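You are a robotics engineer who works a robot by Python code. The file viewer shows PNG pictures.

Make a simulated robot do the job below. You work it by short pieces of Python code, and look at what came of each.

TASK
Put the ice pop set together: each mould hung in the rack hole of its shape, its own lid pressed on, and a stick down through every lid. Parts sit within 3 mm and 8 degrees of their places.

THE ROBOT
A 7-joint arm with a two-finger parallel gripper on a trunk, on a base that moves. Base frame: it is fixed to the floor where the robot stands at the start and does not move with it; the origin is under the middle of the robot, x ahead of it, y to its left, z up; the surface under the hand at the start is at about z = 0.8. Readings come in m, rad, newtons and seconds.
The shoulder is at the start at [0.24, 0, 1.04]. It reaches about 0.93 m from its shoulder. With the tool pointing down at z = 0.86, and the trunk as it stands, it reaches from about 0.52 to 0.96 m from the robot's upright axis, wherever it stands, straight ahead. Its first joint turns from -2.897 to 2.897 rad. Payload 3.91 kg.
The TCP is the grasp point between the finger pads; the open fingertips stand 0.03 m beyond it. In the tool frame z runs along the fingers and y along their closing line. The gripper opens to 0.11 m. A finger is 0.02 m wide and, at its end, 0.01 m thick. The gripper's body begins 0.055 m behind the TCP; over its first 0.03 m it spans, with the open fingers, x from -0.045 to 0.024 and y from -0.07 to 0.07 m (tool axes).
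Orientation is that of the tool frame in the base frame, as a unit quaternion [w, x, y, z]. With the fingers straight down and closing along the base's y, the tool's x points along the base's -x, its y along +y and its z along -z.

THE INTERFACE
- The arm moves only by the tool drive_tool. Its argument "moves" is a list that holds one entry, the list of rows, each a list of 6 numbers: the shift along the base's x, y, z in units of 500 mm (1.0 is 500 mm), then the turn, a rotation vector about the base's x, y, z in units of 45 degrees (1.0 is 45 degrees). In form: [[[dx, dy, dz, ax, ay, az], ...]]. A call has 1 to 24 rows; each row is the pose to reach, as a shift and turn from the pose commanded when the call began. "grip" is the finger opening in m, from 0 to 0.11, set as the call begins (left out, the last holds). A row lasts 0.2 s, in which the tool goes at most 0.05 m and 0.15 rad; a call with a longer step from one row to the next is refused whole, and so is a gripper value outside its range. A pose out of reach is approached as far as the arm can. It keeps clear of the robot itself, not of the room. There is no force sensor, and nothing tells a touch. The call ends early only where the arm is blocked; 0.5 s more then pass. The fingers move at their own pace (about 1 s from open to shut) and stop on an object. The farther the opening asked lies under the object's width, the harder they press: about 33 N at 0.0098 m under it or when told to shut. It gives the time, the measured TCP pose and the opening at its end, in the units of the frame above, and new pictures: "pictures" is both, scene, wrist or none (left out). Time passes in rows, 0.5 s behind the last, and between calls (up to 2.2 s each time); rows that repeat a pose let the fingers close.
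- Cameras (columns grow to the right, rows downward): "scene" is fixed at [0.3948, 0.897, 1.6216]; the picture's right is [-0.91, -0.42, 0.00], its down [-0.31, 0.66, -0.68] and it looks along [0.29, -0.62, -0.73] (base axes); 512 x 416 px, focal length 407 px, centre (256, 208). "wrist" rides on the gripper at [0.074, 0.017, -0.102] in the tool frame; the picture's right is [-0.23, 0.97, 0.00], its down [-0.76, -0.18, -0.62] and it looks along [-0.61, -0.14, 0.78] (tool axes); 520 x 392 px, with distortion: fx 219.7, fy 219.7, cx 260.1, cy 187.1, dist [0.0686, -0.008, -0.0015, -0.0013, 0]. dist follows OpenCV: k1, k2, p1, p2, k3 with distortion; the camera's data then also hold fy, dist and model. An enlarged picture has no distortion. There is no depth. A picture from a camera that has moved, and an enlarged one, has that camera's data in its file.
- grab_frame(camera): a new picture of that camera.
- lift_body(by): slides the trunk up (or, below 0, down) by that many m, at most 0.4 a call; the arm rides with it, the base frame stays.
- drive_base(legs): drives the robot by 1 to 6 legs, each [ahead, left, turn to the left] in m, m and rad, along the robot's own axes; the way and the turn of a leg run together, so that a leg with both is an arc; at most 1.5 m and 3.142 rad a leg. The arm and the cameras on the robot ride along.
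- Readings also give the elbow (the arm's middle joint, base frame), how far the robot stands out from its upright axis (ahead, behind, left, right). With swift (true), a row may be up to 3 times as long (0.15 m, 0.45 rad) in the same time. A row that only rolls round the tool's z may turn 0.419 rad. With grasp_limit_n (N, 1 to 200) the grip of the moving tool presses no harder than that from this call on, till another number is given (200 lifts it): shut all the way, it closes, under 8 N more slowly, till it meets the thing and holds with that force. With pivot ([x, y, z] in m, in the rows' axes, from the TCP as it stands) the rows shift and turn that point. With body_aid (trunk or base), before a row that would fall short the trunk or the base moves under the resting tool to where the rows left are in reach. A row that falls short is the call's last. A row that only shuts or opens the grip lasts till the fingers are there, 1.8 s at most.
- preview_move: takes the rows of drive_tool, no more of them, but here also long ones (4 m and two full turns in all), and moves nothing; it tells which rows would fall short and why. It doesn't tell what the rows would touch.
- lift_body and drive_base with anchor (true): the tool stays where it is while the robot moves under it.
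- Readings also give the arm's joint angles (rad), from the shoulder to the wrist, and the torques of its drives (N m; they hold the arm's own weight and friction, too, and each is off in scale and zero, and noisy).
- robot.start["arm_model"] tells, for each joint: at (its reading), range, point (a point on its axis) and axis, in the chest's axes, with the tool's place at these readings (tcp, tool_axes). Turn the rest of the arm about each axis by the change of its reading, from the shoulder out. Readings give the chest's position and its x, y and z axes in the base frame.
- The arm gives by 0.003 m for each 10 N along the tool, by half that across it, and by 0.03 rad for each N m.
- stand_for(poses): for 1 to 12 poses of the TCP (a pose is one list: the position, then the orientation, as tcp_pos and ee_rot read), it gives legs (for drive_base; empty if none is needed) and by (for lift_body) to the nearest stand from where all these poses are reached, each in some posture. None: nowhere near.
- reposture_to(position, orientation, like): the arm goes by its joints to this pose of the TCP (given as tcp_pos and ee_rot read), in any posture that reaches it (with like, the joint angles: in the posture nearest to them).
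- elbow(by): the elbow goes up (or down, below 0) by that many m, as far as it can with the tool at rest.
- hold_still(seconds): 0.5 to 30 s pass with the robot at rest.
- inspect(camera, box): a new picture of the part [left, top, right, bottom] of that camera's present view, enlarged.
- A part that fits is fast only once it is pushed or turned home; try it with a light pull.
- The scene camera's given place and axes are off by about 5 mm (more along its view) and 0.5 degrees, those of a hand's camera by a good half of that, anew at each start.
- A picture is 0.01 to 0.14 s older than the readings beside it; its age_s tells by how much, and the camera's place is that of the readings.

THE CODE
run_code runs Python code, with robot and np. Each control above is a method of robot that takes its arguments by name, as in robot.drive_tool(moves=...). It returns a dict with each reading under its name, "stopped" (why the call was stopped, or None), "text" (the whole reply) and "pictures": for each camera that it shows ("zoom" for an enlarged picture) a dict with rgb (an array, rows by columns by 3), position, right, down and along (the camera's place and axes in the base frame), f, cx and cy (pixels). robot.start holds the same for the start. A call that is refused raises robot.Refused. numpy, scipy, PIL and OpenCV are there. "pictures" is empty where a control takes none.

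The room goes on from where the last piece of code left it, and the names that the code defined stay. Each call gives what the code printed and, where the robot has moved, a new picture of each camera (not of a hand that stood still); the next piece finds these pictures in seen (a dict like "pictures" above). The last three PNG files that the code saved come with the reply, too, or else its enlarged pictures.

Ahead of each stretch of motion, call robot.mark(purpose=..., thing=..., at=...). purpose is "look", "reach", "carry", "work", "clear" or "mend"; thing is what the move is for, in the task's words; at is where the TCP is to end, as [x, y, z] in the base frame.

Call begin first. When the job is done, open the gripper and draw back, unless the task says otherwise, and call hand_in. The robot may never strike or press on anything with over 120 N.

Request:
begin()

```text
The code runs in /workdir/runs/start0.
clock: 0.0
tcp_pos: [0.633, -0.1368, 1.1065]
ee_rot: [0.0, 0.0, 1.0, 0.0]
gripper_width: 0.1099
joint angles: [-0.654, 1.902, 1.087, 1.819, 1.101, 1.923, 1.808]
joint torques: [-0.52, 14.04, -8.82, -3.12, 0.0, -0.05, 0.03]
elbow: [0.5239, 0.1808, 1.1719]
trunk travel left (down, up): [-0.555, 0.128]
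robot x, y, heading: [0.0033, 0.0014, 0.003]
stands out: [0.679, 0.34, 0.34, 0.34]
chest position: [0.1404, 0.0002, 1.0391]
chest axes: [[1.0, 0.0, 0.0], [0.0, 1.0, 0.0], [0.0, 0.0, 1.0]]
at 0 s; pictures: scene, wrist
```

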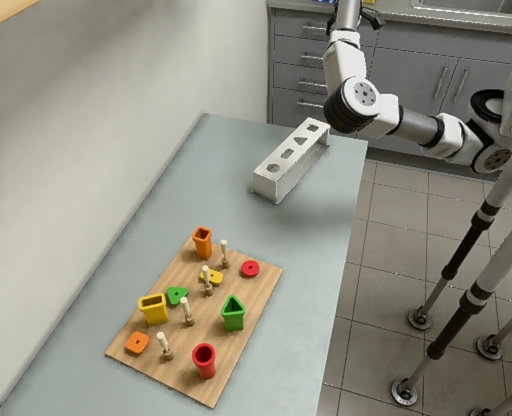

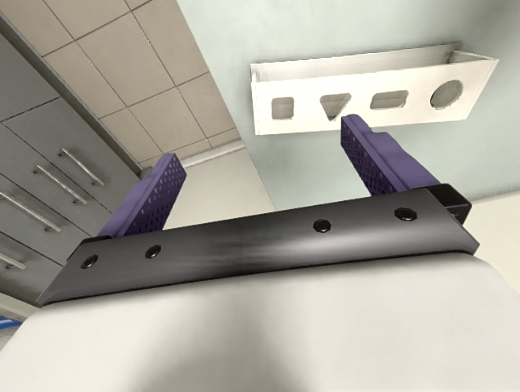

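```python
import json
print({k:v for k,v in robot.start.items() if k not in ('pictures',)})
for k,p in robot.start['pictures'].items():
    print(k,{a:b for a,b in p.items() if a!='rgb'})
r1=robot.inspect(camera='scene',box=[95,215,295,415])
r2=robot.inspect(camera='scene',box=[240,105,345,210])
print({a:b for a,b in r1['pictures']['zoom'].items() if a!='rgb'}, r1['pictures']['zoom']['rgb'].shape)
```

```text
{'stopped': None, 'text': 'clock: 0.0\ntcp_pos: [0.633, -0.1368, 1.1065]\nee_rot: [0.0, 0.0, 1.0, 0.0]\ngripper_width: 0.1099\njoint angles: [-0.654, 1.902, 1.087, 1.819, 1.101, 1.923, 1.808]\njoint torques: [-0.52, 14.04, -8.82, -3.12, 0.0, -0.05, 0.03]\nelbow: [0.5239, 0.1808, 1.1719]\ntrunk travel left (down, up): [-0.555, 0.128]\nrobot x, y, heading: [0.0033, 0.0014, 0.003]\nstands out: [0.679, 0.34, 0.34, 0.34]\nchest position: [0.1404, 0.0002, 1.0391]\nchest axes: [[1.0, 0.0, 0.0], [0.0, 1.0, 0.0], [0.0, 0.0, 1.0]]', 'clock': 0.0, 'tcp_pos': [0.633, -0.1368, 1.1065], 'ee_rot': [0.0, 0.0, 1.0, 0.0], 'gripper_width': 0.1099, 'joint angles': [-0.654, 1.902, 1.087, 1.819, 1.101, 1.923, 1.808], 'joint torques': [-0.52, 14.04, -8.82, -3.12, 0.0, -0.05, 0.03], 'elbow': [0.5239, 0.1808, 1.1719], 'trunk travel left (down, up)': [-0.555, 0.128], 'robot x, y, heading': [0.0033, 0.0014, 0.003], 'stands out': [0.679, 0.34, 0.34, 0.34], 'chest position': [0.1404, 0.0002, 1.0391], 'chest axes': [[1.0, 0.0, 0.0], [0.0, 1.0, 0.0], [0.0, 0.0, 1.0]], 'arm_model': {'at': [-0.65397, 1.90258, 1.08751, 1.81881, 1.10183, 1.92423, 1.80816], 'range': [[-2.86234, 2.86234], [-1.15192, 2.16421], [-2.56563, 2.56563], [0.03491, 2.56563], [-2.86234, 2.86234], [-2.00713, 2.00713], [-3.00197, 3.00197]], 'point': [[0.1, 0.0, 0.1], [0.1, 0.0, 0.0], [0.181, 0.0621, 0.0352], [0.3849, 0.179, 0.1328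], [0.4397, 0.0868, 0.1876], [0.4939, -0.1364, 0.2723], [0.4939, -0.1364, 0.2023]], 'axis': [[0.0, 0.0, -1.0], [0.6083, -0.7937, 0.0], [0.7504, 0.5752, 0.3257], [0.5116, -0.1934, -0.8372], [0.2215, -0.9117, 0.346], [0.9718, 0.2359, -0.0005], [-0.0005, 0.0, -1.0]], 'slides': [False, False, False, False, False, False, False], 'tcp': [0.4938, -0.1364, 0.0673], 'tool_axes': [[-1.0, -0.0008, 0.0005], [-0.0008, 1.0, 0.0], [-0.0005, 0.0, -1.0]]}}
scene {'position': array([0.3948, 0.897 , 1.6216]), 'right': array([-0.9057, -0.4239,  0.    ]), 'down': array([-0.3092,  0.6606, -0.6841]), 'along': array([ 0.29  , -0.6196, -0.7293]), 'f': 406.6, 'cx': 256.0, 'cy': 208.0, 'age_s': 0.025}
wrist {'position': array([ 0.5592, -0.1199,  1.2083]), 'right': array([ 2.257e-01,  9.742e-01, -8.000e-04]), 'down': array([ 0.7619, -0.176 ,  0.6232]), 'along': array([ 0.607 , -0.1413, -0.7819]), 'f': 219.7, 'cx': 260.1, 'cy': 187.1, 'fy': 219.7, 'dist': array([ 0.0686, -0.008 , -0.0015, -0.0013,  0.    ]), 'model': 'radial', 'age_s': 0.029}
{'position': array([0.3948, 0.897 , 1.6216]), 'right': array([-0.9057, -0.4239,  0.    ]), 'down': array([-0.3092,  0.6606, -0.6841]), 'along': array([ 0.29  , -0.6196, -0.7293]), 'f': 845.7, 'cx': 382.9, 'cy': -14.6, 'age_s': 0.025} (416, 512, 3)
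at 0 s; pictures: 002_zoom.png, 003_zoom.png
```

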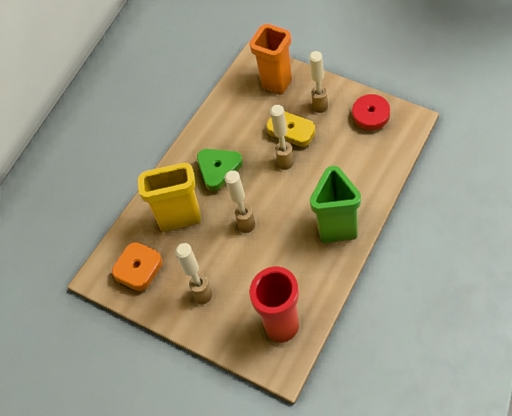

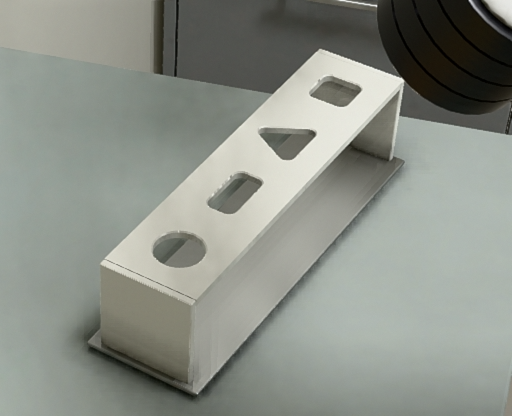

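```python
from PIL import Image
import cv2, os
print(os.getcwd())
Z={}
def zoom(name,cam,box,save=True):
    r=robot.inspect(camera=cam,box=box)
    p=r['pictures']['zoom']; Z[name]=p
    if save: Image.fromarray(p['rgb']).save(name+'.png')
    return p
zoom('s_a','scene',[180,220,266,290])
zoom('s_b','scene',[120,270,206,340])
zoom('s_c','scene',[115,315,225,385])
```

```text
/workdir/runs/start0
at 0 s; pictures: s_a.png, s_b.png, s_c.png
```

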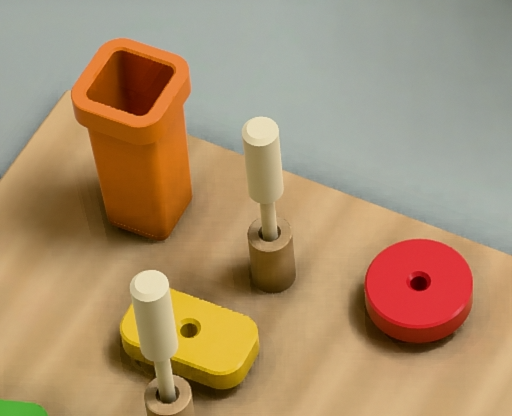

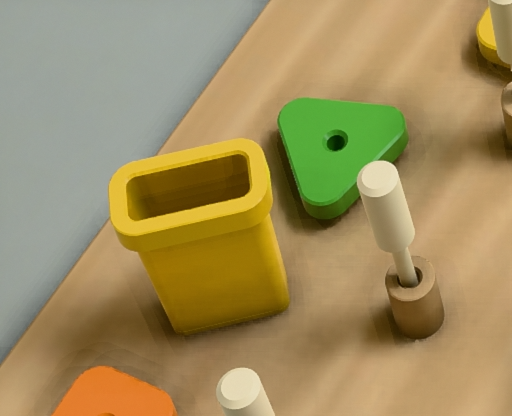

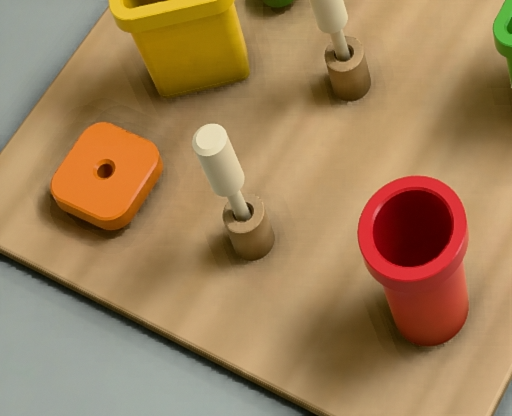

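```python
zoom('s_d','scene',[180,280,280,385])
zoom('w_a','wrist',[240,20,510,160])
zoom('s_e','scene',[165,255,251,325])
```

```text
at 0 s; pictures: s_d.png, w_a.png, s_e.png
```

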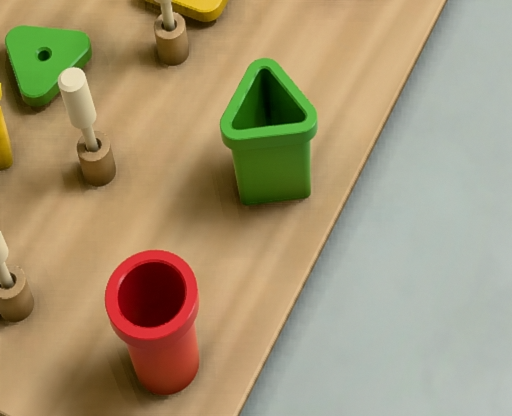

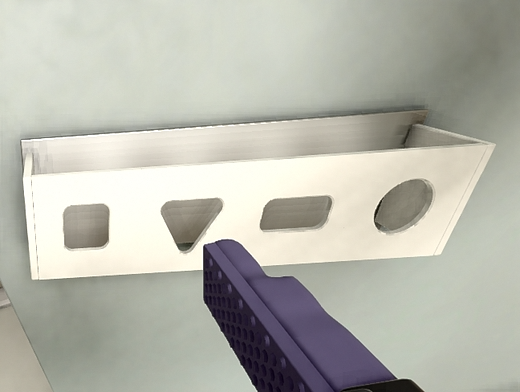

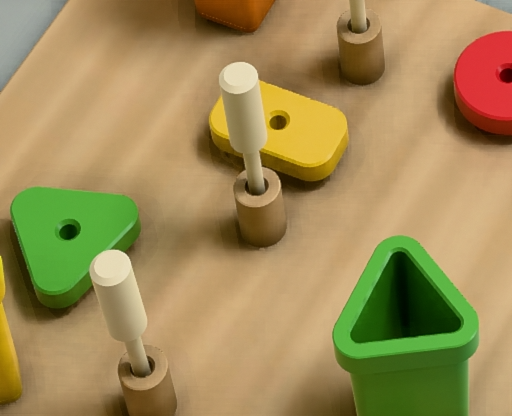

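```python
from scipy.spatial.transform import Rotation as Rot
from scipy.optimize import least_squares
np.set_printoptions(precision=4,suppress=True,linewidth=150)
def camR(p): 
    M=np.array([p['right'],p['down'],p['along']]).T
    U,S,Vt=np.linalg.svd(M); return U@Vt
def ray(p,u,v):
    fy=p.get('fy',p['f'])
    if p.get('dist') is not None:
        K=np.array([[p['f'],0,p['cx']],[0,fy,p['cy']],[0,0,1.]])
        x,y=cv2.undistortPoints(np.array([[[u,v]]],float),K,np.array(p['dist'],float))[0,0]
    else: x,y=(u-p['cx'])/p['f'],(v-p['cy'])/fy
    d=camR(p)@np.array([x,y,1.]); return np.array(p['position'],float),d/np.linalg.norm(d)
def onz(p,u,v,z):
    o,d=ray(p,u,v); return o+d*(z-o[2])/d[2]
def proj(p,X):
    X=np.atleast_2d(X); c=(X-np.array(p['position']))@camR(p)
    x=c[:,0]/c[:,2]; y=c[:,1]/c[:,2]
    if p.get('dist') is not None:
        k1,k2,p1,p2,k3=p['dist']; r2=x*x+y*y; k=1+k1*r2+k2*r2*r2+k3*r2**3
        x,y=x*k+2*p1*x*y+p2*(r2+2*x*x), y*k+p1*(r2+2*y*y)+2*p2*x*y
    return np.stack([p['f']*x+p['cx'],p.get('fy',p['f'])*y+p['cy']],1)
def tri(obs):
    A=np.zeros((3,3));b=np.zeros(3);R=[]
    for p,u,v in obs:
        o,d=ray(p,u,v);M=np.eye(3)-np.outer(d,d);A+=M;b+=M@o;R.append((o,M))
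    X=np.linalg.solve(A,b); return X,[round(float(np.linalg.norm(M@(X-o))),4) for o,M in R]
Z['s_rack']=r2['pictures']['zoom']; Z['s_board']=r1['pictures']['zoom']
S=Z['s_rack'];W=Z['w_a']
print({a:b for a,b in W.items() if a!='rgb'})
for n,a,b in [('sq',(336,91),(86,226)),('rect',(235,193),(296,213)),('circ',(179.5,249.5),(404,206)),
   ('c1',(321,48),(31,279)),('c2',(404,79),(32,174)),('c3',(192,305),(495,143)),('c4',(100,264),(440,254)),('b1',(405,160),(21,140)),('b2',(196,392),(428,109))]:
    print(n,*tri([(S,*a),(W,*b)]))
B=Z['s_board']
for uv in [(67,289),(293,401),(439,115),(250,45)]:
    print(onz(B,*uv,0.808))
```

```text
{'position': array([ 0.5592, -0.1199,  1.2083]), 'right': array([ 0.2257,  0.9742, -0.0008]), 'down': array([ 0.7619, -0.176 ,  0.6232]), 'along': array([ 0.607 , -0.1413, -0.7819]), 'f': 448.4, 'cx': 40.8, 'cy': 385.6, 'age_s': 0.029}
sq [ 0.6761 -0.1135  0.8788] [0.0007, 0.0007]
rect [0.7006 0.0348 0.879 ] [0.001, 0.001]
circ [0.7124 0.1087 0.8793] [0.0011, 0.0011]
c1 [ 0.7067 -0.1625  0.8795] [0.0012, 0.0012]
c2 [ 0.6316 -0.1432  0.8842] [0.0008, 0.0008]
c3 [0.6826 0.1565 0.8788] [0.0011, 0.0011]
c4 [0.7568 0.145  0.8788] [0.0016, 0.0016]
b1 [ 0.6228 -0.1518  0.8022] [0.0014, 0.0014]
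b2 [0.674  0.1613 0.8021] [0.0007, 0.0007]
[0.8265 0.71   0.808 ]
[0.5737 0.7062 0.808 ]
[0.5728 0.364  0.808 ]
[0.8244 0.3671 0.808 ]
at 0 s; pictures: none, as the robot has not moved
```

```python
sc=robot.start['pictures']['scene']
print('feet',[onz(sc,*uv,0.0) for uv in [(420,320),(405,391),(490,348)]])
print('table',[onz(sc,*uv,0.8) for uv in [(367,141),(317,415),(205,113),(5,415)]])
zb=0.806
def upright(p,top,bot,z0=zb):
    b=onz(p,*bot,z0); o,d=ray(p,*top); t=np.dot(b[:2]-o[:2],d[:2])/np.dot(d[:2],d[:2]); return b,o+t*d
print('stick a',upright(Z['s_a'],(261,129),(273,275)))
print('stick b',upright(Z['s_e'],(239,75),(262,228)))
print('stick c',upright(Z['s_b'],(379,178),(419,316)))
print('stick d',upright(Z['s_c'],(210,139),(253,240)))
print('red',upright(Z['s_c'],(413,222),(431,308)))
print('orange',upright(Z['s_a'],(131,77),(149,205)))
for n,p,uv in [('red lid','s_a',(420,281)),('yel lid','s_a',(190,328)),('grn lid','s_b',(337,140)),('or lid','s_c',(105,169))]:
    print(n,onz(Z[p],*uv,0.822))
for n,p,uv in [('red','s_c',(413,222)),('or','s_a',(131,77)),('yel','s_b',(189,187)),('grn','s_e',(404,310))]:
    print(n,onz(Z[p],*uv,0.885))
```

```text
feet [array([ 0.1113, -0.1783,  0.    ]), array([0.1118, 0.1503, 0.    ]), array([-0.1727, -0.172 ,  0.    ])]
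table [array([ 0.5196, -0.2278,  0.8   ]), array([0.3923, 0.6325, 0.8   ]), array([ 1.0813, -0.1428,  0.8   ]), array([0.9222, 0.8805, 0.8   ])]
stick a (array([0.7032, 0.4105, 0.806 ]), array([0.7026, 0.4102, 0.9014]))
stick b (array([0.7029, 0.4935, 0.806 ]), array([0.7025, 0.4932, 0.9084]))
stick c (array([0.7027, 0.5753, 0.806 ]), array([0.7041, 0.5766, 0.9042]))
stick d (array([0.7026, 0.6578, 0.806 ]), array([0.7038, 0.6593, 0.9052]))
red (array([0.6169, 0.6505, 0.806 ]), array([0.6166, 0.6502, 0.8927]))
orange (array([0.7667, 0.4012, 0.806 ]), array([0.7663, 0.4009, 0.8895]))
red lid [0.6426 0.3978 0.822 ]
yel lid [0.7148 0.4561 0.822 ]
grn lid [0.7626 0.5327 0.822 ]
or lid [0.7738 0.6632 0.822 ]
red [0.6189 0.6476 0.885 ]
or [0.7686 0.3978 0.885 ]
yel [0.7697 0.5987 0.885 ]
grn [0.6135 0.5399 0.885 ]
at 0 s; pictures: none, as the robot has not moved
```

```python
R0=np.array([[-1,0,0],[0,1,0],[0,0,-1.]])
def Rz(deg): return Rot.from_euler('z',deg,degrees=True).as_matrix()
def Ryaw(deg): return Rz(deg)@R0
def quat(R):
    x,y,z,w=Rot.from_matrix(R).as_quat(); return [float(w),float(x),float(y),float(z)]
def q2R(q): return Rot.from_quat([q[1],q[2],q[3],q[0]]).as_matrix()
P=[[0.774,0.663,0.84]+quat(Ryaw(0)),[0.774,0.663,1.0]+quat(Ryaw(0)),[0.676,-0.113,0.91]+quat(Ryaw(-9)),[0.676,-0.113,1.05]+quat(Ryaw(-9)),[0.617,0.65,0.91]+quat(Ryaw(0)),[0.712,0.109,0.91]+quat(Ryaw(0)),[0.643,0.398,0.84]+quat(Ryaw(0))]
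print(robot.stand_for(poses=P))
def ang(a,b): return np.degrees(np.arctan2(b[1]-a[1],b[0]-a[0]))
g=[onz(Z['s_e'],*uv,0.89) for uv in [(400,251),(351,338),(461,328)]]; c=np.mean(g,0); print('green',c,[ang(c,x) for x in g],[np.linalg.norm(x-c) for x in g])
g=[onz(Z['s_b'],*uv,0.89) for uv in [(135,221),(251,196),(246,153)]]; print('yellow',ang(g[0],g[1]),np.linalg.norm(g[1]-g[0]),np.linalg.norm(g[2]-g[1]))
g=[onz(Z['s_a'],*uv,0.89) for uv in [(88,98),(146,117),(176,65)]]; print('orange',ang(g[0],g[1]),ang(g[1],g[2]),np.linalg.norm(g[1]-g[0]),np.linalg.norm(g[2]-g[1]))
g=[onz(Z['s_b'],*uv,0.822) for uv in [(284,103),(406,118),(322,206)]]; c=np.mean(g,0); print('green lid',c,[ang(c,x) for x in g],[np.linalg.norm(x-c) for x in g])
g=[onz(Z['s_a'],*uv,0.822) for uv in [(175,289),(245,311)]]; print('yellow lid',ang(g[0],g[1]))
g=[onz(Z['s_c'],*uv,0.822) for uv in [(62,200),(103,219),(127,210),(157,165)]]; print('orange lid',ang(g[0],g[1]),ang(g[2],g[3]))
```

```text
{'stopped': None, 'text': 'legs: [[0.075, 0.3, 0.0]]\nby: 0.1', 'legs': [[0.075, 0.3, 0.0]], 'by': 0.1, 'pictures': {}}
green [0.6128 0.5408 0.89  ] [np.float64(-58.90771146882121), np.float64(60.484235984932276), np.float64(-178.65943595670413)] [np.float64(0.020960630656057827), np.float64(0.02119815083791237), np.float64(0.021273816037759373)]
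yellow -140.77312242015782 0.03886567208561411 0.017255598111738032
orange -176.91176205831113 -84.96425630251693 0.02524942062711007 0.02788362771236016
green lid [0.7621 0.5333 0.822 ] [np.float64(-11.654811739244993), np.float64(-132.29258397969798), np.float64(110.75869741987214)] [np.float64(0.028375897550540687), np.float64(0.026873054921713827), np.float64(0.027388890858465072)]
yellow lid -175.07855186729748
orange lid -178.43481794885787 -89.36770692239486
at 0 s; pictures: scene, wrist
```

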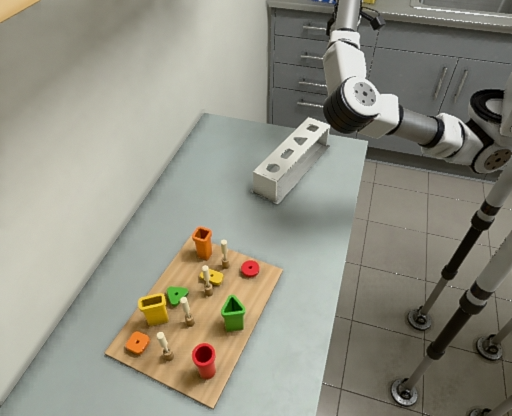

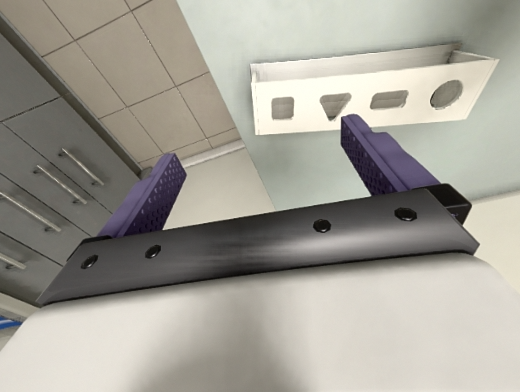

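```python
AM=robot.start['arm_model']
q_at=np.array(AM['at']);qr=np.array(AM['range']);PT=np.array(AM['point']);AX=np.array(AM['axis']);AX/=np.linalg.norm(AX,axis=1)[:,None]
def rod(a,t):
    K=np.array([[0,-a[2],a[1]],[a[2],0,-a[0]],[-a[1],a[0],0]]);return np.eye(3)+np.sin(t)*K+(1-np.cos(t))*K@K
def fk(q):
    R=np.eye(3);t=np.zeros(3);pts=[]
    for i in range(7):
        pts.append(R@PT[i]+t)
        Ri=rod(AX[i],q[i]-q_at[i]);ti=PT[i]-Ri@PT[i]
        t=R@ti+t;R=R@Ri
    return R@np.array(AM['tcp'])+t,R@np.array(AM['tool_axes']).T,pts
def ik(p,R,chest,q0,m=0.06):
    def f(q):
        a,b,_=fk(q);return np.r_[(a+chest-p)*10,Rot.from_matrix(b@R.T).as_rotvec()*3,0.003*(q-q0)]
    s=least_squares(f,np.clip(q0,qr[:,0]+m+1e-3,qr[:,1]-m-1e-3),bounds=(qr[:,0]+m,qr[:,1]-m));return s.x,np.linalg.norm(s.fun[:6])
for chest in [(0.14,0.28,1.039),(0.17,0.29,1.139),(0.14,0.29,1.139)]:
    print(chest)
    for p,yw in [((0.774,0.663,0.84),0),((0.774,0.663,1.0),0),((0.77,0.6,1.03),39),((0.676,-0.113,0.91),-9),((0.676,-0.113,1.03),-9),((0.617,0.65,1.03),0),((0.712,0.109,0.91),80),((0.643,0.398,0.84),0),((0.715,0.456,0.84),-85),((0.613,0.54,1.03),30)]:
        q,e=ik(np.array(p),Ryaw(yw),np.array(chest),q_at);print(p,yw,np.round(q,2),round(e,4),np.round(fk(q)[2][3]+chest,2))
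```

```text
(0.14, 0.28, 1.039)
(0.774, 0.663, 0.84) 0 [-1.24  1.63  1.64  1.31  1.57  1.48  2.94] 0.5567 [0.39 0.61 1.06]
(0.774, 0.663, 1.0) 0 [-1.21  1.71  1.32  1.25  1.57  1.8   2.94] 0.6641 [0.4 0.6 1.1]
(0.77, 0.6, 1.03) 39 [-1.11  1.8   1.36  1.11  1.45  1.86  2.42] 0.0 [0.43 0.58 1.13]
(0.676, -0.113, 0.91) -9 [0.02 1.67 1.49 1.42 1.48 1.67 1.85] 0.0 [0.6  0.24 1.08]
(0.676, -0.113, 1.03) -9 [0.06 1.84 1.39 1.28 1.36 1.81 1.9 ] 0.0 [0.58 0.22 1.14]
(0.617, 0.65, 1.03) 0 [-1.55  1.68  1.17  1.63  1.44  1.95  2.94] 0.3084 [0.28 0.64 1.09]
(0.712, 0.109, 0.91) 80 [-0.55  1.72  1.5   1.78  1.41  1.61  0.51] 0.0 [0.56 0.44 1.1 ]
(0.643, 0.398, 0.84) 0 [-1.33  1.56  1.55  2.1   1.57  1.6   2.38] 0.0 [0.36 0.62 1.04]
(0.715, 0.456, 0.84) -85 [-1.04  2.1   2.31  2.2   2.19  0.64  2.94] 1.8569 [0.42 0.55 1.2 ]
(0.613, 0.54, 1.03) 30 [-1.51  1.69  1.14  1.83  1.34  1.95  2.23] 0.0 [0.29 0.63 1.1 ]
(0.17, 0.29, 1.139)
(0.774, 0.663, 0.84) 0 [-1.27  1.59  1.85  1.38  1.57  1.28  2.94] 0.4185 [0.41 0.62 1.14]
(0.774, 0.663, 1.0) 0 [-1.3   1.64  1.49  1.4   1.57  1.65  2.94] 0.4549 [0.4  0.63 1.17]
(0.77, 0.6, 1.03) 39 [-1.26  1.66  1.43  1.4   1.51  1.73  2.31] 0.0 [0.41 0.62 1.18]
(0.676, -0.113, 0.91) -9 [0.03 1.53 1.59 1.51 1.61 1.55 1.76] 0.0 [0.63 0.25 1.12]
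(0.676, -0.113, 1.03) -9 [0.04 1.7  1.47 1.48 1.45 1.68 1.77] 0.0 [0.62 0.24 1.19]
(0.617, 0.65, 1.03) 0 [-1.66  1.51  1.27  1.82  1.57  1.88  2.94] 0.2054 [0.27 0.65 1.13]
(0.712, 0.109, 0.91) 80 [-0.56  1.5   1.58  1.89  1.64  1.58  0.41] 0.0 [0.59 0.45 1.11]
(0.643, 0.398, 0.84) 0 [-1.36  1.54  1.83  2.17  1.74  1.38  2.31] 0.0 [0.38 0.63 1.12]
(0.715, 0.456, 0.84) -85 [-0.92  2.1   2.51  2.18  2.21  0.5   2.94] 1.2605 [0.48 0.54 1.3 ]
(0.613, 0.54, 1.03) 30 [-1.63  1.56  1.3   2.05  1.46  1.82  2.19] 0.0 [0.28 0.65 1.14]
(0.14, 0.29, 1.139)
(0.774, 0.663, 0.84) 0 [-1.2   1.58  1.84  1.29  1.57  1.28  2.94] 0.4904 [0.4  0.61 1.13]
(0.774, 0.663, 1.0) 0 [-1.23  1.65  1.51  1.31  1.57  1.62  2.94] 0.5275 [0.39 0.62 1.17]
(0.77, 0.6, 1.03) 39 [-1.17  1.67  1.45  1.27  1.51  1.72  2.35] 0.0 [0.41 0.61 1.18]
(0.676, -0.113, 0.91) -9 [0.04 1.53 1.59 1.41 1.61 1.55 1.85] 0.0 [0.6  0.24 1.12]
(0.676, -0.113, 1.03) -9 [0.05 1.7  1.47 1.37 1.46 1.69 1.86] 0.0 [0.59 0.24 1.19]
(0.617, 0.65, 1.03) 0 [-1.59  1.54  1.3   1.74  1.57  1.84  2.94] 0.2134 [0.27 0.65 1.14]
(0.712, 0.109, 0.91) 80 [-0.53  1.5   1.58  1.79  1.64  1.58  0.49] 0.0 [0.57 0.44 1.11]
(0.643, 0.398, 0.84) 0 [-1.29  1.53  1.8   2.07  1.72  1.39  2.34] 0.0 [0.37 0.63 1.12]
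(0.715, 0.456, 0.84) -85 [-0.89  2.1   2.51  2.13  2.2   0.48  2.94] 1.338 [0.46 0.53 1.3 ]
(0.613, 0.54, 1.03) 30 [-1.56  1.58  1.32  1.96  1.47  1.8   2.2 ] 0.0 [0.28 0.65 1.15]
at 0 s; pictures: none, as the robot has not moved
```

```python
V={}   # all views: name -> picture dict + tool pose
last=robot.start
def keep(name,p,r=None):
    r=r or last
    p=dict(p); p['tcp']=np.array(r['tcp_pos']); p['R']=q2R(r['ee_rot']); p['w']=r['gripper_width']; V[name]=p; return p
for k,p in Z.items(): keep(k,p)
keep('w0',robot.start['pictures']['wrist'])
robot.mark(purpose='reach',thing='green triangular mould',at=[0.633,0.143,1.1065])
r=robot.lift_body(by=0.1,anchor=True); print(r['text'])
r=robot.drive_base(legs=[[0,0.28,0]]); print(r['text']); last=r
```

```text
clock: 2.1
tcp_pos: [0.634, -0.1356, 1.106]
ee_rot: [0.0, 0.0, 1.0, 0.0]
gripper_width: 0.1099
joint angles: [-0.693, 1.768, 1.229, 1.99, 1.244, 1.794, 1.772]
joint torques: [-0.73, 15.23, -9.75, -2.3, -0.14, 0.02, -0.03]
elbow: [0.5309, 0.2, 1.2176]
trunk travel left (down, up): [-0.655, 0.028]
robot x, y, heading: [0.0033, 0.0014, 0.003]
stands out: [0.679, 0.34, 0.34, 0.34]
chest position: [0.1401, 0.0011, 1.1396]
chest axes: [[1.0, 0.0, 0.0], [0.0, 1.0, 0.0], [0.0, 0.0, 1.0]]
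clock: 5.0
tcp_pos: [0.6337, 0.144, 1.1077]
ee_rot: [0.0, 0.0, 1.0, 0.0]
gripper_width: 0.1099
joint angles: [-0.691, 1.768, 1.227, 1.99, 1.243, 1.794, 1.772]
joint torques: [-0.02, 15.09, -8.95, -1.99, -0.01, 0.02, 0.04]
elbow: [0.5315, 0.48, 1.2223]
trunk travel left (down, up): [-0.654, 0.029]
robot x, y, heading: [-0.0003, 0.2766, 0.003]
stands out: [0.679, 0.34, 0.34, 0.34]
chest position: [0.1399, 0.2805, 1.1395]
chest axes: [[1.0, 0.0, 0.0], [0.0, 1.0, 0.0003], [0.0, -0.0003, 1.0]]
at 5 s; pictures: scene, wrist
```

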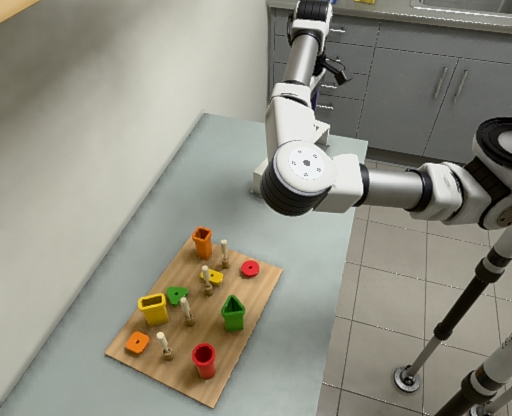

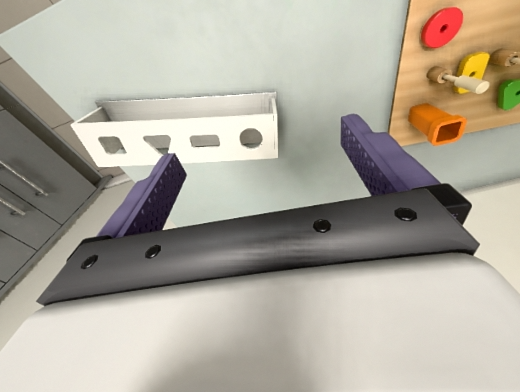

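```python
def zoom(name,cam,box,save=True):
    r=robot.inspect(camera=cam,box=box)
    p=keep(name,r['pictures']['zoom'])
    if save: Image.fromarray(p['rgb']).save(name+'.png')
    return p
def zoom_at(name,cam,X,half,save=True):
    full=robot.grab_frame(camera=cam)['pictures'][cam]
    u,v=proj(full,X)[0]; H,Wd=full['rgb'].shape[:2]; hw=half; hh=half*H/Wd
    u=np.clip(u,hw,Wd-hw); v=np.clip(v,hh,H-hh)
    return zoom(name,cam,[int(round(u-hw)),int(round(v-hh)),int(round(u+hw)),int(round(v+hh))],save)
keep('w1',seen['wrist'])
zoom('w1_r1','wrist',[65,85,185,175]);zoom('w1_r2','wrist',[170,85,290,175]);zoom('w1_b','wrist',[380,0,520,160])
print({a:b for a,b in V['w1_r1'].items() if a!='rgb'})
print(last['ee_rot'],last['tcp_pos'])
```

```text
{'position': array([0.5594, 0.1602, 1.209 ]), 'right': array([ 0.226 ,  0.9741, -0.0005]), 'down': array([ 0.7619, -0.1765,  0.6231]), 'along': array([ 0.607 , -0.1412, -0.7821]), 'f': 974.3, 'cx': 834.9, 'cy': 441.9, 'age_s': 0.027, 'tcp': array([0.6337, 0.144 , 1.1077]), 'R': array([[-1.,  0.,  0.],
       [ 0.,  1.,  0.],
       [ 0.,  0., -1.]]), 'w': 0.1099}
[0.0, 0.0, 1.0, 0.0] [0.6337, 0.144, 1.1077]
at 5 s; pictures: w1_r1.png, w1_r2.png, w1_b.png
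```

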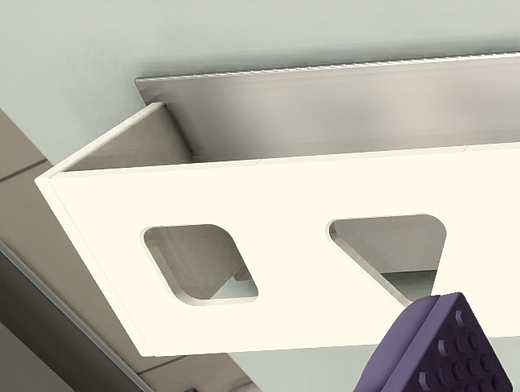

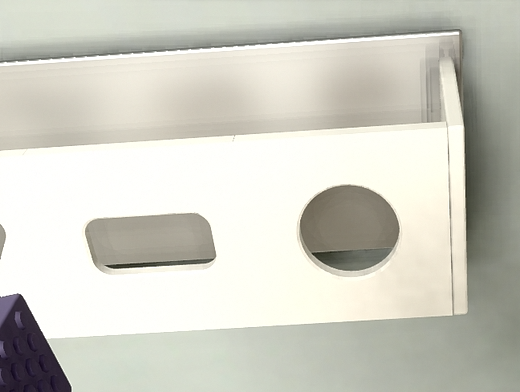

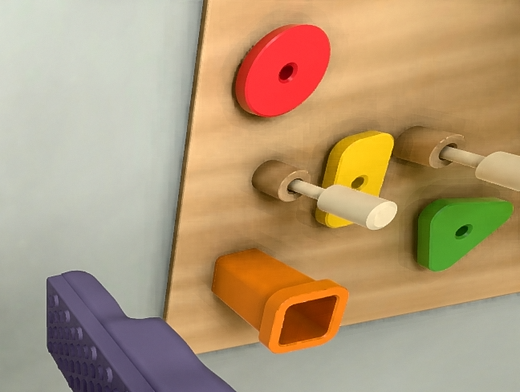

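```python
Wb=V['w1_b']
print('stick a top',tri([(Wb,382,215),(V['s_a'],261,129)]))
print('red lid',tri([(Wb,288,71),(V['s_a'],420,281)]))
print('yel lid',tri([(Wb,359,183),(V['s_a'],190,328)]))
print('grn lid',tri([(Wb,464,231),(V['s_b'],337,140)]))
print('orange top',tri([(Wb,309,321),(V['s_a'],131,82)]))
print('holder top',tri([(Wb,296,186),(V['s_a'],270,234)]))
print('board corner',tri([(Wb,160,358),(V['s_a'],69,91)]))
print('circ',tri([(V['w1_r2'],349,230),(V['w_a'],404,206),(V['s_rack'],179.5,249.5)]))
print('circ',tri([(V['w1_r2'],349,230),(V['w_a'],404,206)]))
print('sq',tri([(V['w1_r1'],200,264.5),(V['w_a'],86,226)]))
```

```text
stick a top (array([0.7032, 0.4113, 0.9037]), [0.0014, 0.0014])
red lid (array([0.6436, 0.3985, 0.8234]), [0.0014, 0.0014])
yel lid (array([0.7164, 0.4565, 0.8234]), [0.002, 0.002])
grn lid (array([0.764 , 0.533 , 0.8238]), [0.002, 0.002])
orange top (array([0.7675, 0.4018, 0.8889]), [0.002, 0.002])
holder top (array([0.7047, 0.4105, 0.8352]), [0.002, 0.002])
board corner (array([0.8328, 0.3595, 0.8024]), [0.0016, 0.0016])
circ (array([0.7127, 0.1088, 0.8795]), [0.0007, 0.0008, 0.0015])
circ (array([0.7136, 0.1089, 0.8795]), [0.0, 0.0])
sq (array([ 0.6771, -0.1135,  0.8795]), [0.0004, 0.0004])
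at 5 s; pictures: none, as the robot has not moved
```

```python
from scipy.spatial.transform import Slerp
cmd={'p':np.array(last['tcp_pos'],float),'R':Ryaw(0),'yaw':0.0}
def plan(wps,vmax=0.042,wmax=0.135,blend=0.04,acc=0.016,vend=None):
    """wps: list of (xyz,yaw). Corner-rounded path, eased; returns list of (xyz,yaw)."""
    L=vmax/np.degrees(wmax)
    pts=[np.r_[cmd['p'],cmd['yaw']*L]]+[np.r_[np.array(p,float),y*L] for p,y in wps]
    dense=[pts[0]]
    for i in range(1,len(pts)-1):
        a,b,c=pts[i-1],pts[i],pts[i+1]
        bl=blend[i-1] if isinstance(blend,(list,tuple)) else blend
        la,lc=np.linalg.norm(b-a),np.linalg.norm(c-b)
        d=min(bl,la*(0.95 if i==1 else .5),lc*(0.95 if i==len(pts)-2 else .5))
        p0=b+(a-b)/la*d;p2=b+(c-b)/lc*d
        for t in np.linspace(0,1,15): dense.append((1-t)**2*p0+2*t*(1-t)*b+t*t*p2)
    dense.append(pts[-1]);dense=np.array(dense)
    dd=np.diff(dense,axis=0);seg=np.maximum(np.linalg.norm(dd[:,:3],axis=1),np.abs(dd[:,3]))
    s=np.r_[0,np.cumsum(seg)];T=s[-1]
    n=1
    while True:
        k=np.arange(n)
        v=np.minimum(vmax,np.minimum(acc*(k+1),(vend or acc*0.6)+acc*(n-1-k)))
        if v.sum()>=T-1e-9:break
        n+=1
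    ss=np.cumsum(v)*T/v.sum()
    out=np.array([np.interp(ss,s,dense[:,j]) for j in range(4)]).T
    return [(o[:3],o[3]/L) for o in out]
def torows(path):
    return [[float(x) for x in np.r_[(p-cmd['p'])/0.5,0,0,(y-cmd['yaw'])/45.]] for p,y in path]
def run(path,quiet=False,**kw):
    global last
    while path:
        part,path=path[:24],path[24:]
        r=robot.drive_tool(moves=[torows(part)],**kw); last=r
        cmd['p']=np.array(part[-1][0]);cmd['yaw']=part[-1][1]
        if r['stopped']: print('STOPPED',r['text']);break
    Rm=q2R(r['ee_rot']); e=Rot.from_matrix(Rm@Ryaw(cmd['yaw']).T).as_rotvec(degrees=True)
    if not quiet: print('t',r['clock'],'cmd',cmd['p'],round(cmd['yaw'],1),'err mm',np.round((np.array(r['tcp_pos'])-cmd['p'])*1e3,1),'rot',np.round(e,2),'w',r['gripper_width'],'q',r['joint angles'],'chest z',r['chest position'][2],'\n  tau',r['joint torques'])
    return r
def go(wps,grip=None,vmax=0.042,blend=0.04,acc=0.016,vend=None,**kw):
    if grip is not None: kw['grip']=grip
    return run(plan(wps,vmax=vmax,blend=blend,acc=acc,vend=vend),**kw)
def prev(wps,**kw):
    p=plan(wps,**kw); 
    if len(p)>24: p=[p[int(i)] for i in np.linspace(0,len(p)-1,24)]
    return robot.preview_move(moves=[torows(p)])['text']
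print(prev([((0.622,0.44,1.04),24),((0.613,0.541,0.91),31)]))
robot.mark(purpose='reach',thing='green triangular mould',at=[0.613,0.541,0.909])
r=go([((0.618,0.47,1.03),27)])
```

```text
every row is in reach
t 7.8 cmd [0.618 0.47  1.03 ] 27.0 err mm [-0.2  1.2 -0.2] rot [ 0.    0.47 -0.07] w 0.1099 q [-1.494, 1.667, 1.368, 2.049, 1.388, 1.709, 2.096] chest z 1.1371 
  tau [-0.12, 15.34, -9.78, -0.75, 0.03, -0.04, -0.02]
at 8 s; pictures: scene, wrist
```

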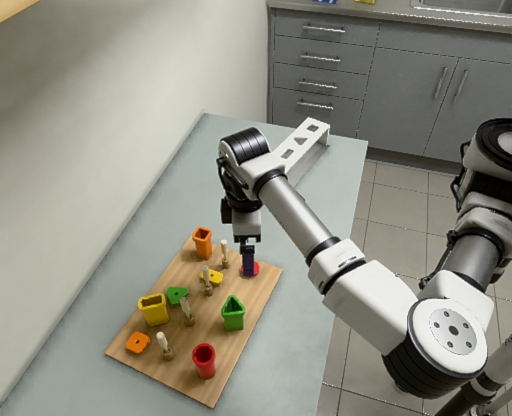

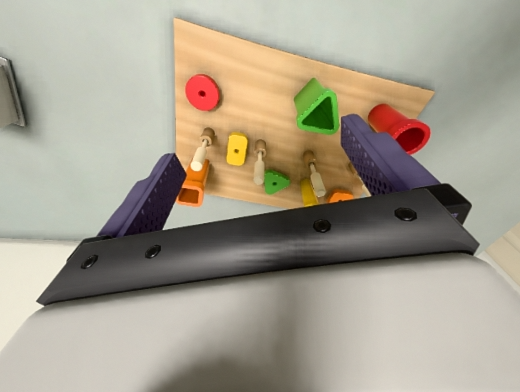

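```python
keep('w2',seen['wrist'])
print({a:b for a,b in V['w2'].items() if a!='rgb'}); print(last['ee_rot'])
zoom('w2_a','wrist',[160,65,260,140],False);zoom('w2_c','wrist',[350,90,450,165],False);zoom('w2_e','wrist',[240,130,350,210],False)
zoom('w2_g','wrist',[270,70,366,142]);zoom('w2_b','wrist',[165,120,285,210])
zoom('s2_grip','scene',[195,185,305,285])
```

```text
{'position': array([0.5446, 0.4512, 1.1322]), 'right': array([-0.2368,  0.9716,  0.0011]), 'down': array([0.7633, 0.1854, 0.6189]), 'along': array([ 0.601 ,  0.1474, -0.7855]), 'f': 219.7, 'cx': 260.1, 'cy': 187.1, 'fy': 219.7, 'dist': array([ 0.0686, -0.008 , -0.0015, -0.0013,  0.    ]), 'model': 'radial', 'age_s': 0.053, 'tcp': array([0.6178, 0.4712, 1.0298]), 'R': array([[-0.8915, -0.4529, -0.0082],
       [-0.453 ,  0.8915,  0.0001],
       [ 0.0073,  0.0038, -1.    ]]), 'w': 0.1099}
[-0.004, -0.233, 0.973, 0.001]
at 8 s; pictures: w2_g.png, w2_b.png, s2_grip.png
```

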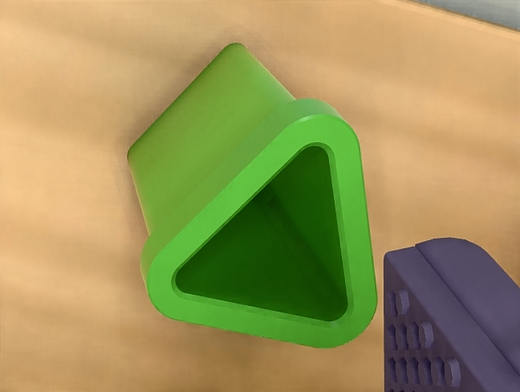

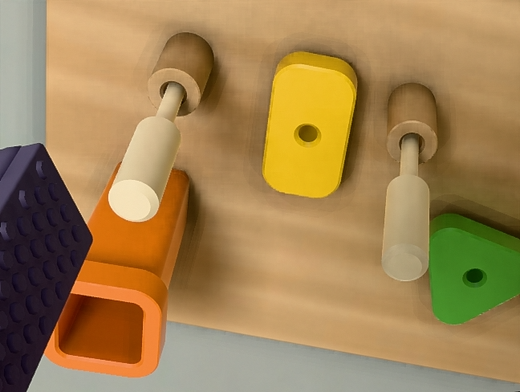

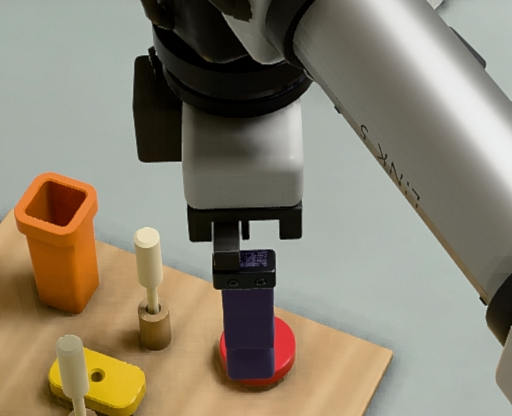

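```python
src = r'''
import numpy as np, cv2
from scipy.spatial import ConvexHull
from scipy.ndimage import map_coordinates, gaussian_filter1d
from scipy.optimize import least_squares
from scipy.spatial.transform import Rotation as Rot
from PIL import Image
NA=72
TH=(np.arange(NA)+.5)*2*np.pi/NA
def ring2d(kind,a,b,r):
    # outer half sizes a,b (apothem for tri), corner radius r
    n=np.stack([np.cos(TH),np.sin(TH)],1)
    if kind=='circ': return a*n
    if kind=='sq': b=a
    if kind in('sq','rect'): core=np.array([[1,1],[-1,1],[-1,-1],[1,-1]])*np.array([a-r,b-r]); idx=(np.arange(NA)*4)//NA
    else:
        t=np.radians([0,120,240]);core=2*(a-r)*np.stack([np.cos(t),np.sin(t)],1); idx=(((np.arange(NA)+NA//6)%NA)*3)//NA
    return core[idx]+r*n
def ring(kind,a,b,r,z,d=0):
    q=ring2d(kind,a+d,b+d,r+d); return np.c_[q,np.full(NA,z)]
def camRm(p):
    if '_R' not in p:
        M=np.array([p['right'],p['down'],p['along']]).T; U,S,Vt=np.linalg.svd(M); p['_R']=U@Vt
    return p['_R']
def iswrist(p): return abs(p['position'][1]-0.897)+abs(p['position'][2]-1.6216)>0.01
def vkey(p): return 'v'+'_'.join('%.4f'%x for x in list(p['position'])+[p['right'][0]])
def campose(p,P):
    R=camRm(p);o=np.array(p['position'],float);k='cw' if iswrist(p) else 'cs'
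    e=np.array([P.get(k+str(i),0.) for i in range(6)])
    if k=='cw':
        vk=vkey(p); e=e+np.array([P.get(vk+'#'+str(i),0.) for i in range(6)])
    return o+R@e[:3],R@Rot.from_rotvec(e[3:]).as_matrix()
def cproj(p,X,P,cp=None):
    o,R=cp or campose(p,P);c=(np.atleast_2d(X)-o)@R
    x=c[:,0]/c[:,2]; y=c[:,1]/c[:,2]
    if p.get('dist') is not None:
        k1,k2,p1,p2,k3=p['dist']; r2=x*x+y*y; k=1+k1*r2+k2*r2*r2+k3*r2**3
        x,y=x*k+2*p1*x*y+p2*(r2+2*x*x), y*k+p1*(r2+2*y*y)+2*p2*x*y
    return np.stack([p['f']*x+p['cx']+P.get('pp',-0.5),p.get('fy',p['f'])*y+p['cy']+P.get('pp',-0.5)],1)
def place(X,P,n):
    R=Rot.from_rotvec([P.get(n+'.rx',0.),P.get(n+'.ry',0.),0]).as_matrix()
    t=np.radians(P.get(n+'.yaw',0.));c,s=np.cos(t),np.sin(t)
    return X@(R@np.array([[c,-s,0],[s,c,0],[0,0,1]])).T+np.array([P[n+'.x'],P[n+'.y'],P[n+'.z']])
KIND={'g':'tri','y':'rect','o':'sq','r':'circ'}
def geom(n,P):
    """returns (list of convex solids as point arrays, list of hole rings). origin at the top face's centre"""
    t=n[0];ch=0.0008
    if t in 'MLH':
        c=n[1];k=KIND[c];g=lambda s:P.get(t+c+'_'+s,0.)
    if t=='M':
        a,b,r=g('a'),g('b'),g('r');h=P['M_rim'];H=P['M_h'];ov=P['M_ov'];tp=P['M_tp']
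        S=[np.vstack([ring(k,a,b,r,0,-ch),ring(k,a,b,r,-ch),ring(k,a,b,r,-h+ch),ring(k,a,b,r,-h,-ch)]),
           np.vstack([ring(k,a,b,r,-h,-ov),ring(k,a,b,r,-H+ch,-ov-tp),ring(k,a,b,r,-H,-ov-tp-ch)])]
        Hs=[ring(k,a,b,r,0,-P['M_in'])]
    elif t=='L':
        a,b,r=g('a'),g('b'),g('r');h=P['L_h']
        S=[np.vstack([ring(k,a,b,r,0,-ch),ring(k,a,b,r,-ch),ring(k,a,b,r,-h+ch),ring(k,a,b,r,-h,-ch)])]
        Hs=[ring('circ',P['L_hole'],0,0,0)]
    elif t=='S':
        a=P['S_r'];h=P['S_h'];c2=P['S_ch']
        S=[np.vstack([ring('circ',a,0,0,0,-c2),ring('circ',a,0,0,-c2),ring('circ',a,0,0,-h+c2),ring('circ',a,0,0,-h,-c2)]),
           np.vstack([ring('circ',P['S_r2'],0,0,-h),ring('circ',P['S_r2'],0,0,-P.get(n+'.len',0.066))])]
        Hs=[]
    elif t=='H':
        S=[];Hs=[ring(k,g('a'),g('b'),g('r'),0)]
    if t=='H':
        off={'o':-1.5,'g':-.5,'y':.5,'r':1.5}[c]*P['K_sp']; K='K'+n[2:]
        yw=np.pi/2 if c=='y' else 0.
        Rr=np.array([[np.cos(yw),-np.sin(yw),0],[np.sin(yw),np.cos(yw),0],[0,0,1]])
        return [],[place(Hs[0]@Rr.T+np.array([P.get('H'+c+'_dx',0.),off+P.get('H'+c+'_dy',0.),0]),P,K)]
    return [place(s,P,n) for s in S],[place(s,P,n) for s in Hs]
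def sdf(poly,q):
    e=np.roll(poly,-1,0)-poly;l=np.linalg.norm(e,axis=1);ok=l>1e-6
    nn=np.stack([e[:,1],-e[:,0]],1)[ok]/l[ok,None]
    if np.mean(np.sum(nn*(poly[ok]-poly.mean(0)),1))<0: nn=-nn
    return np.max(q@nn.T-np.sum(nn*poly[ok],1),1)
def samples(p,n,P,step=7,parts=None):
    S,Hs=geom(n,P);cp=campose(p,P);out=[];base=0;hulls=[]
    for s in S:
        uv=cproj(p,s,P,cp);hv=ConvexHull(uv).vertices;hulls.append((uv,hv,base,'max'));base+=len(s)
    for s in Hs:
        uv=cproj(p,s,P,cp);hv=ConvexHull(uv).vertices;hulls.append((uv,hv,base,'first'));base+=len(s)
    for hi,(uv,hv,b,mode) in enumerate(hulls):
        if parts is not None and hi not in parts: continue
        poly=uv[hv];e=np.roll(poly,-1,0)-poly;l=np.linalg.norm(e,axis=1);cs=np.r_[0,np.cumsum(l)]
        ss=np.arange(0,cs[-1],min(step,cs[-1]/24));k=np.searchsorted(cs,ss,'right')-1;t=(ss-cs[k])/l[k]
        q=poly[k]+e[k]*t[:,None];nn=np.stack([e[k,1],-e[k,0]],1)/l[k,None]
        ok=np.ones(len(q),bool)
        if mode=='max':
            for hj,(uv2,hv2,_,m2) in enumerate(hulls):
                if hj!=hi and m2=='max': ok&=sdf(uv2[hv2],q)>3
        for i in np.where(ok)[0]: out.append((b+hv[k[i]],b+hv[(k[i]+1)%len(hv)],t[i],q[i],nn[i],mode))
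    return out
def measure(p,n,P,win=6,parts=None,occ=(),thr=5,mask=None):
    if '_lab' not in p:
        p['_lab']=cv2.GaussianBlur(cv2.cvtColor(p['rgb'].astype(np.float32)/255,cv2.COLOR_RGB2Lab),(0,0),0.7)
    L=p['_lab'];Hh,Ww=L.shape[:2];sm=samples(p,n,P,parts=parts);res=[]
    oc=[]
    for m in occ:
        if m==n: continue
        for s in geom(m,P)[0]:
            uv=cproj(p,s,P);oc.append(uv[ConvexHull(uv).vertices])
    d=np.arange(win+2,-win-2.01,-0.25)
    for i,j,t,q,nn,mode in sm:
        if not(3<q[0]<Ww-4 and 3<q[1]<Hh-4): continue
        if mask is not None and not mask(q): continue
        if any(sdf(o,q[None])[0]<3 for o in oc): continue
        tt=np.array([-nn[1],nn[0]]);pr=0
        for s in(-1.5,0,1.5):
            xy=q+d[:,None]*nn+s*tt
            pr=pr+np.stack([map_coordinates(L[:,:,c],[xy[:,1],xy[:,0]],order=1,mode='nearest') for c in range(3)],1)/3
        # skip places touching the purple fingers
        if np.any((pr[:,2]<-8)&(pr[:,1]>4)): continue
        g=np.linalg.norm(gaussian_filter1d(pr,2,axis=0,order=1,mode='nearest'),axis=1)*4
        pk=[k for k in range(8,len(d)-8) if g[k]>=g[k-1] and g[k]>g[k+1] and g[k]>thr*0.4]
        if not pk: continue
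        if mode=='max': k=max(pk,key=lambda k:g[k]*np.exp(-(d[k]/(win*1.2))**2))
        else:
            gm=max(g[k] for k in pk); k=[k for k in pk if g[k]>=0.25*gm][0]
        dk=0.5*(g[k-1]-g[k+1])/(g[k-1]-2*g[k]+g[k+1]-1e-9)
        res.append((i,j,t,*(q+(d[k]-0.25*dk)*nn),*nn))
    return np.array(res).reshape(-1,7)
def resid(p,n,P,m,X=None,cp=None):
    if X is None:
        S,Hs=geom(n,P);X=np.vstack(S+Hs)
    i=m[:,0].astype(int);j=m[:,1].astype(int);t=m[:,2:3]
    uv=cproj(p,X[i]*(1-t)+X[j]*t,P,cp);return np.sum((uv-m[:,3:5])*m[:,5:7],1)
def solve(V,obs,P,free,wins=(10,5,3),verbose=True,sig=1.5,ret=False):
    """obs: list of (view,obj[,opts]); free: dict name->(prior mean or None, sigma)"""
    names=list(free);mu=np.array([P.get(k,0.) if free[k][0] is None else free[k][0] for k in names]);sg=np.array([free[k][1] for k in names])
    for w in wins:
        M=[(o[0],o[1],measure(V[o[0]],o[1],P,win=w,**(o[2] if len(o)>2 else {}))) for o in obs];M=[m for m in M if len(m[2])>3]
        def f(x,raw=False):
            Q=dict(P);Q.update(zip(names,mu+x*sg));G={};C={};rr=[]
            for v,n,m in M:
                if n not in G: S,Hs=geom(n,Q);G[n]=np.vstack(S+Hs)
                if v not in C: C[v]=campose(V[v],Q)
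                rr.append(resid(V[v],n,Q,m,G[n],C[v]))
            if raw: return rr
            r=np.concatenate(rr);c=max(0.7,w/4);r=np.sign(r)*c*np.sqrt(np.log1p((r/c)**2))
            return np.r_[r/sig,x]
        x0=(np.array([P.get(k,0.) for k in names])-mu)/sg
        s=least_squares(f,x0,method='lm',diff_step=None,max_nfev=8*(len(names)+1),xtol=1e-5,ftol=1e-5)
        P.update(zip(names,[float(z) for z in mu+s.x*sg]))
    if verbose: print(' | '.join('%s %s n%d %.2f'%(v,n,len(m),np.median(np.abs(r))) for (v,n,m),r in zip(M,f(s.x,True))))
    sd=np.sqrt(np.diag(np.linalg.inv(s.jac.T@s.jac)))*sg
    return dict(zip(names,sd))
def overlay(p,objs,P,scale=1,extra=()):
    im=cv2.resize(p['rgb'],None,fx=scale,fy=scale,interpolation=cv2.INTER_CUBIC).copy()
    for n in objs:
        for i,j,t,q,nn,mode in samples(p,n,P,step=5):
            cv2.circle(im,tuple(int(z) for z in np.round(((q+.5)*scale-.5)*16)),12,(0,0,255) if mode=='max' else (255,0,255),-1,cv2.LINE_AA,4)
    for X in extra:
        for q in cproj(p,X,P): cv2.circle(im,tuple(int(z) for z in np.round(((q+.5)*scale-.5)*16)),14,(0,255,255),-1,cv2.LINE_AA,4)
    return im
def sheet(name,ims,cols=2):
    h=max(i.shape[0] for i in ims);w=max(i.shape[1] for i in ims);rows=(len(ims)+cols-1)//cols
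    o=np.zeros((h*rows,w*cols,3),np.uint8)
    for k,i in enumerate(ims): o[k//cols*h:k//cols*h+i.shape[0],k%cols*w:k%cols*w+i.shape[1]]=i
    Image.fromarray(o).save(name+'.png')
'''
open('fitlib.py','w').write(src); exec(src)
P={}
def setp(n,x,y,z,yaw=0): P.update({n+'.x':x,n+'.y':y,n+'.z':z,n+'.yaw':yaw})
setp('Mg',0.6135,0.5408,0.888,-59);setp('My',0.769,0.600,0.888,39.2);setp('Mo',0.7672,0.4015,0.888,4);setp('Mr',0.618,0.649,0.888)
setp('Lg',0.763,0.533,0.823,-11);setp('Ly',0.7155,0.4565,0.823,5);setp('Lo',0.7738,0.6635,0.823,1);setp('Lr',0.643,0.398,0.823)
for n,y in zip('abcd',[0.411,0.4935,0.576,0.6585]): setp('S'+n,0.703,y,0.903)
setp('K',0.6947,-0.0023,0.8795,-9.3);P['K_sp']=0.0751
P.update(M_rim=0.010,M_h=0.080,M_ov=0.0035,M_tp=0.0005,M_in=0.0055,L_h=0.011,L_hole=0.0045,S_r=0.007,S_h=0.044,S_ch=0.001,S_r2=0.003)
for t in 'ML':
    P.update({t+'g_a':0.019,t+'g_r':0.009,t+'y_a':0.029,t+'y_b':0.017,t+'y_r':0.009,t+'o_a':0.021,t+'o_r':0.009,t+'r_a':0.023})
P.update(Hg_a=0.0165,Hg_r=0.006,Hy_a=0.0265,Hy_b=0.0145,Hy_r=0.006,Ho_a=0.0185,Ho_r=0.006,Hr_a=0.0205)
allB=['Mg','My','Mo','Mr','Lg','Ly','Lo','Lr','Sa','Sb','Sc','Sd'];allH=['Ho','Hg','Hy','Hr']
sheet('o1',[overlay(V[v],allB,P) for v in ['w2_g','w2_b','w1_b','s_a','s_b','s_d']],3)
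sheet('o2',[overlay(V[v],allH,P) for v in ['w_a','w1_r1','w1_r2','s_rack']],2)
```

```text
at 8 s; pictures: o1.png, o2.png
```

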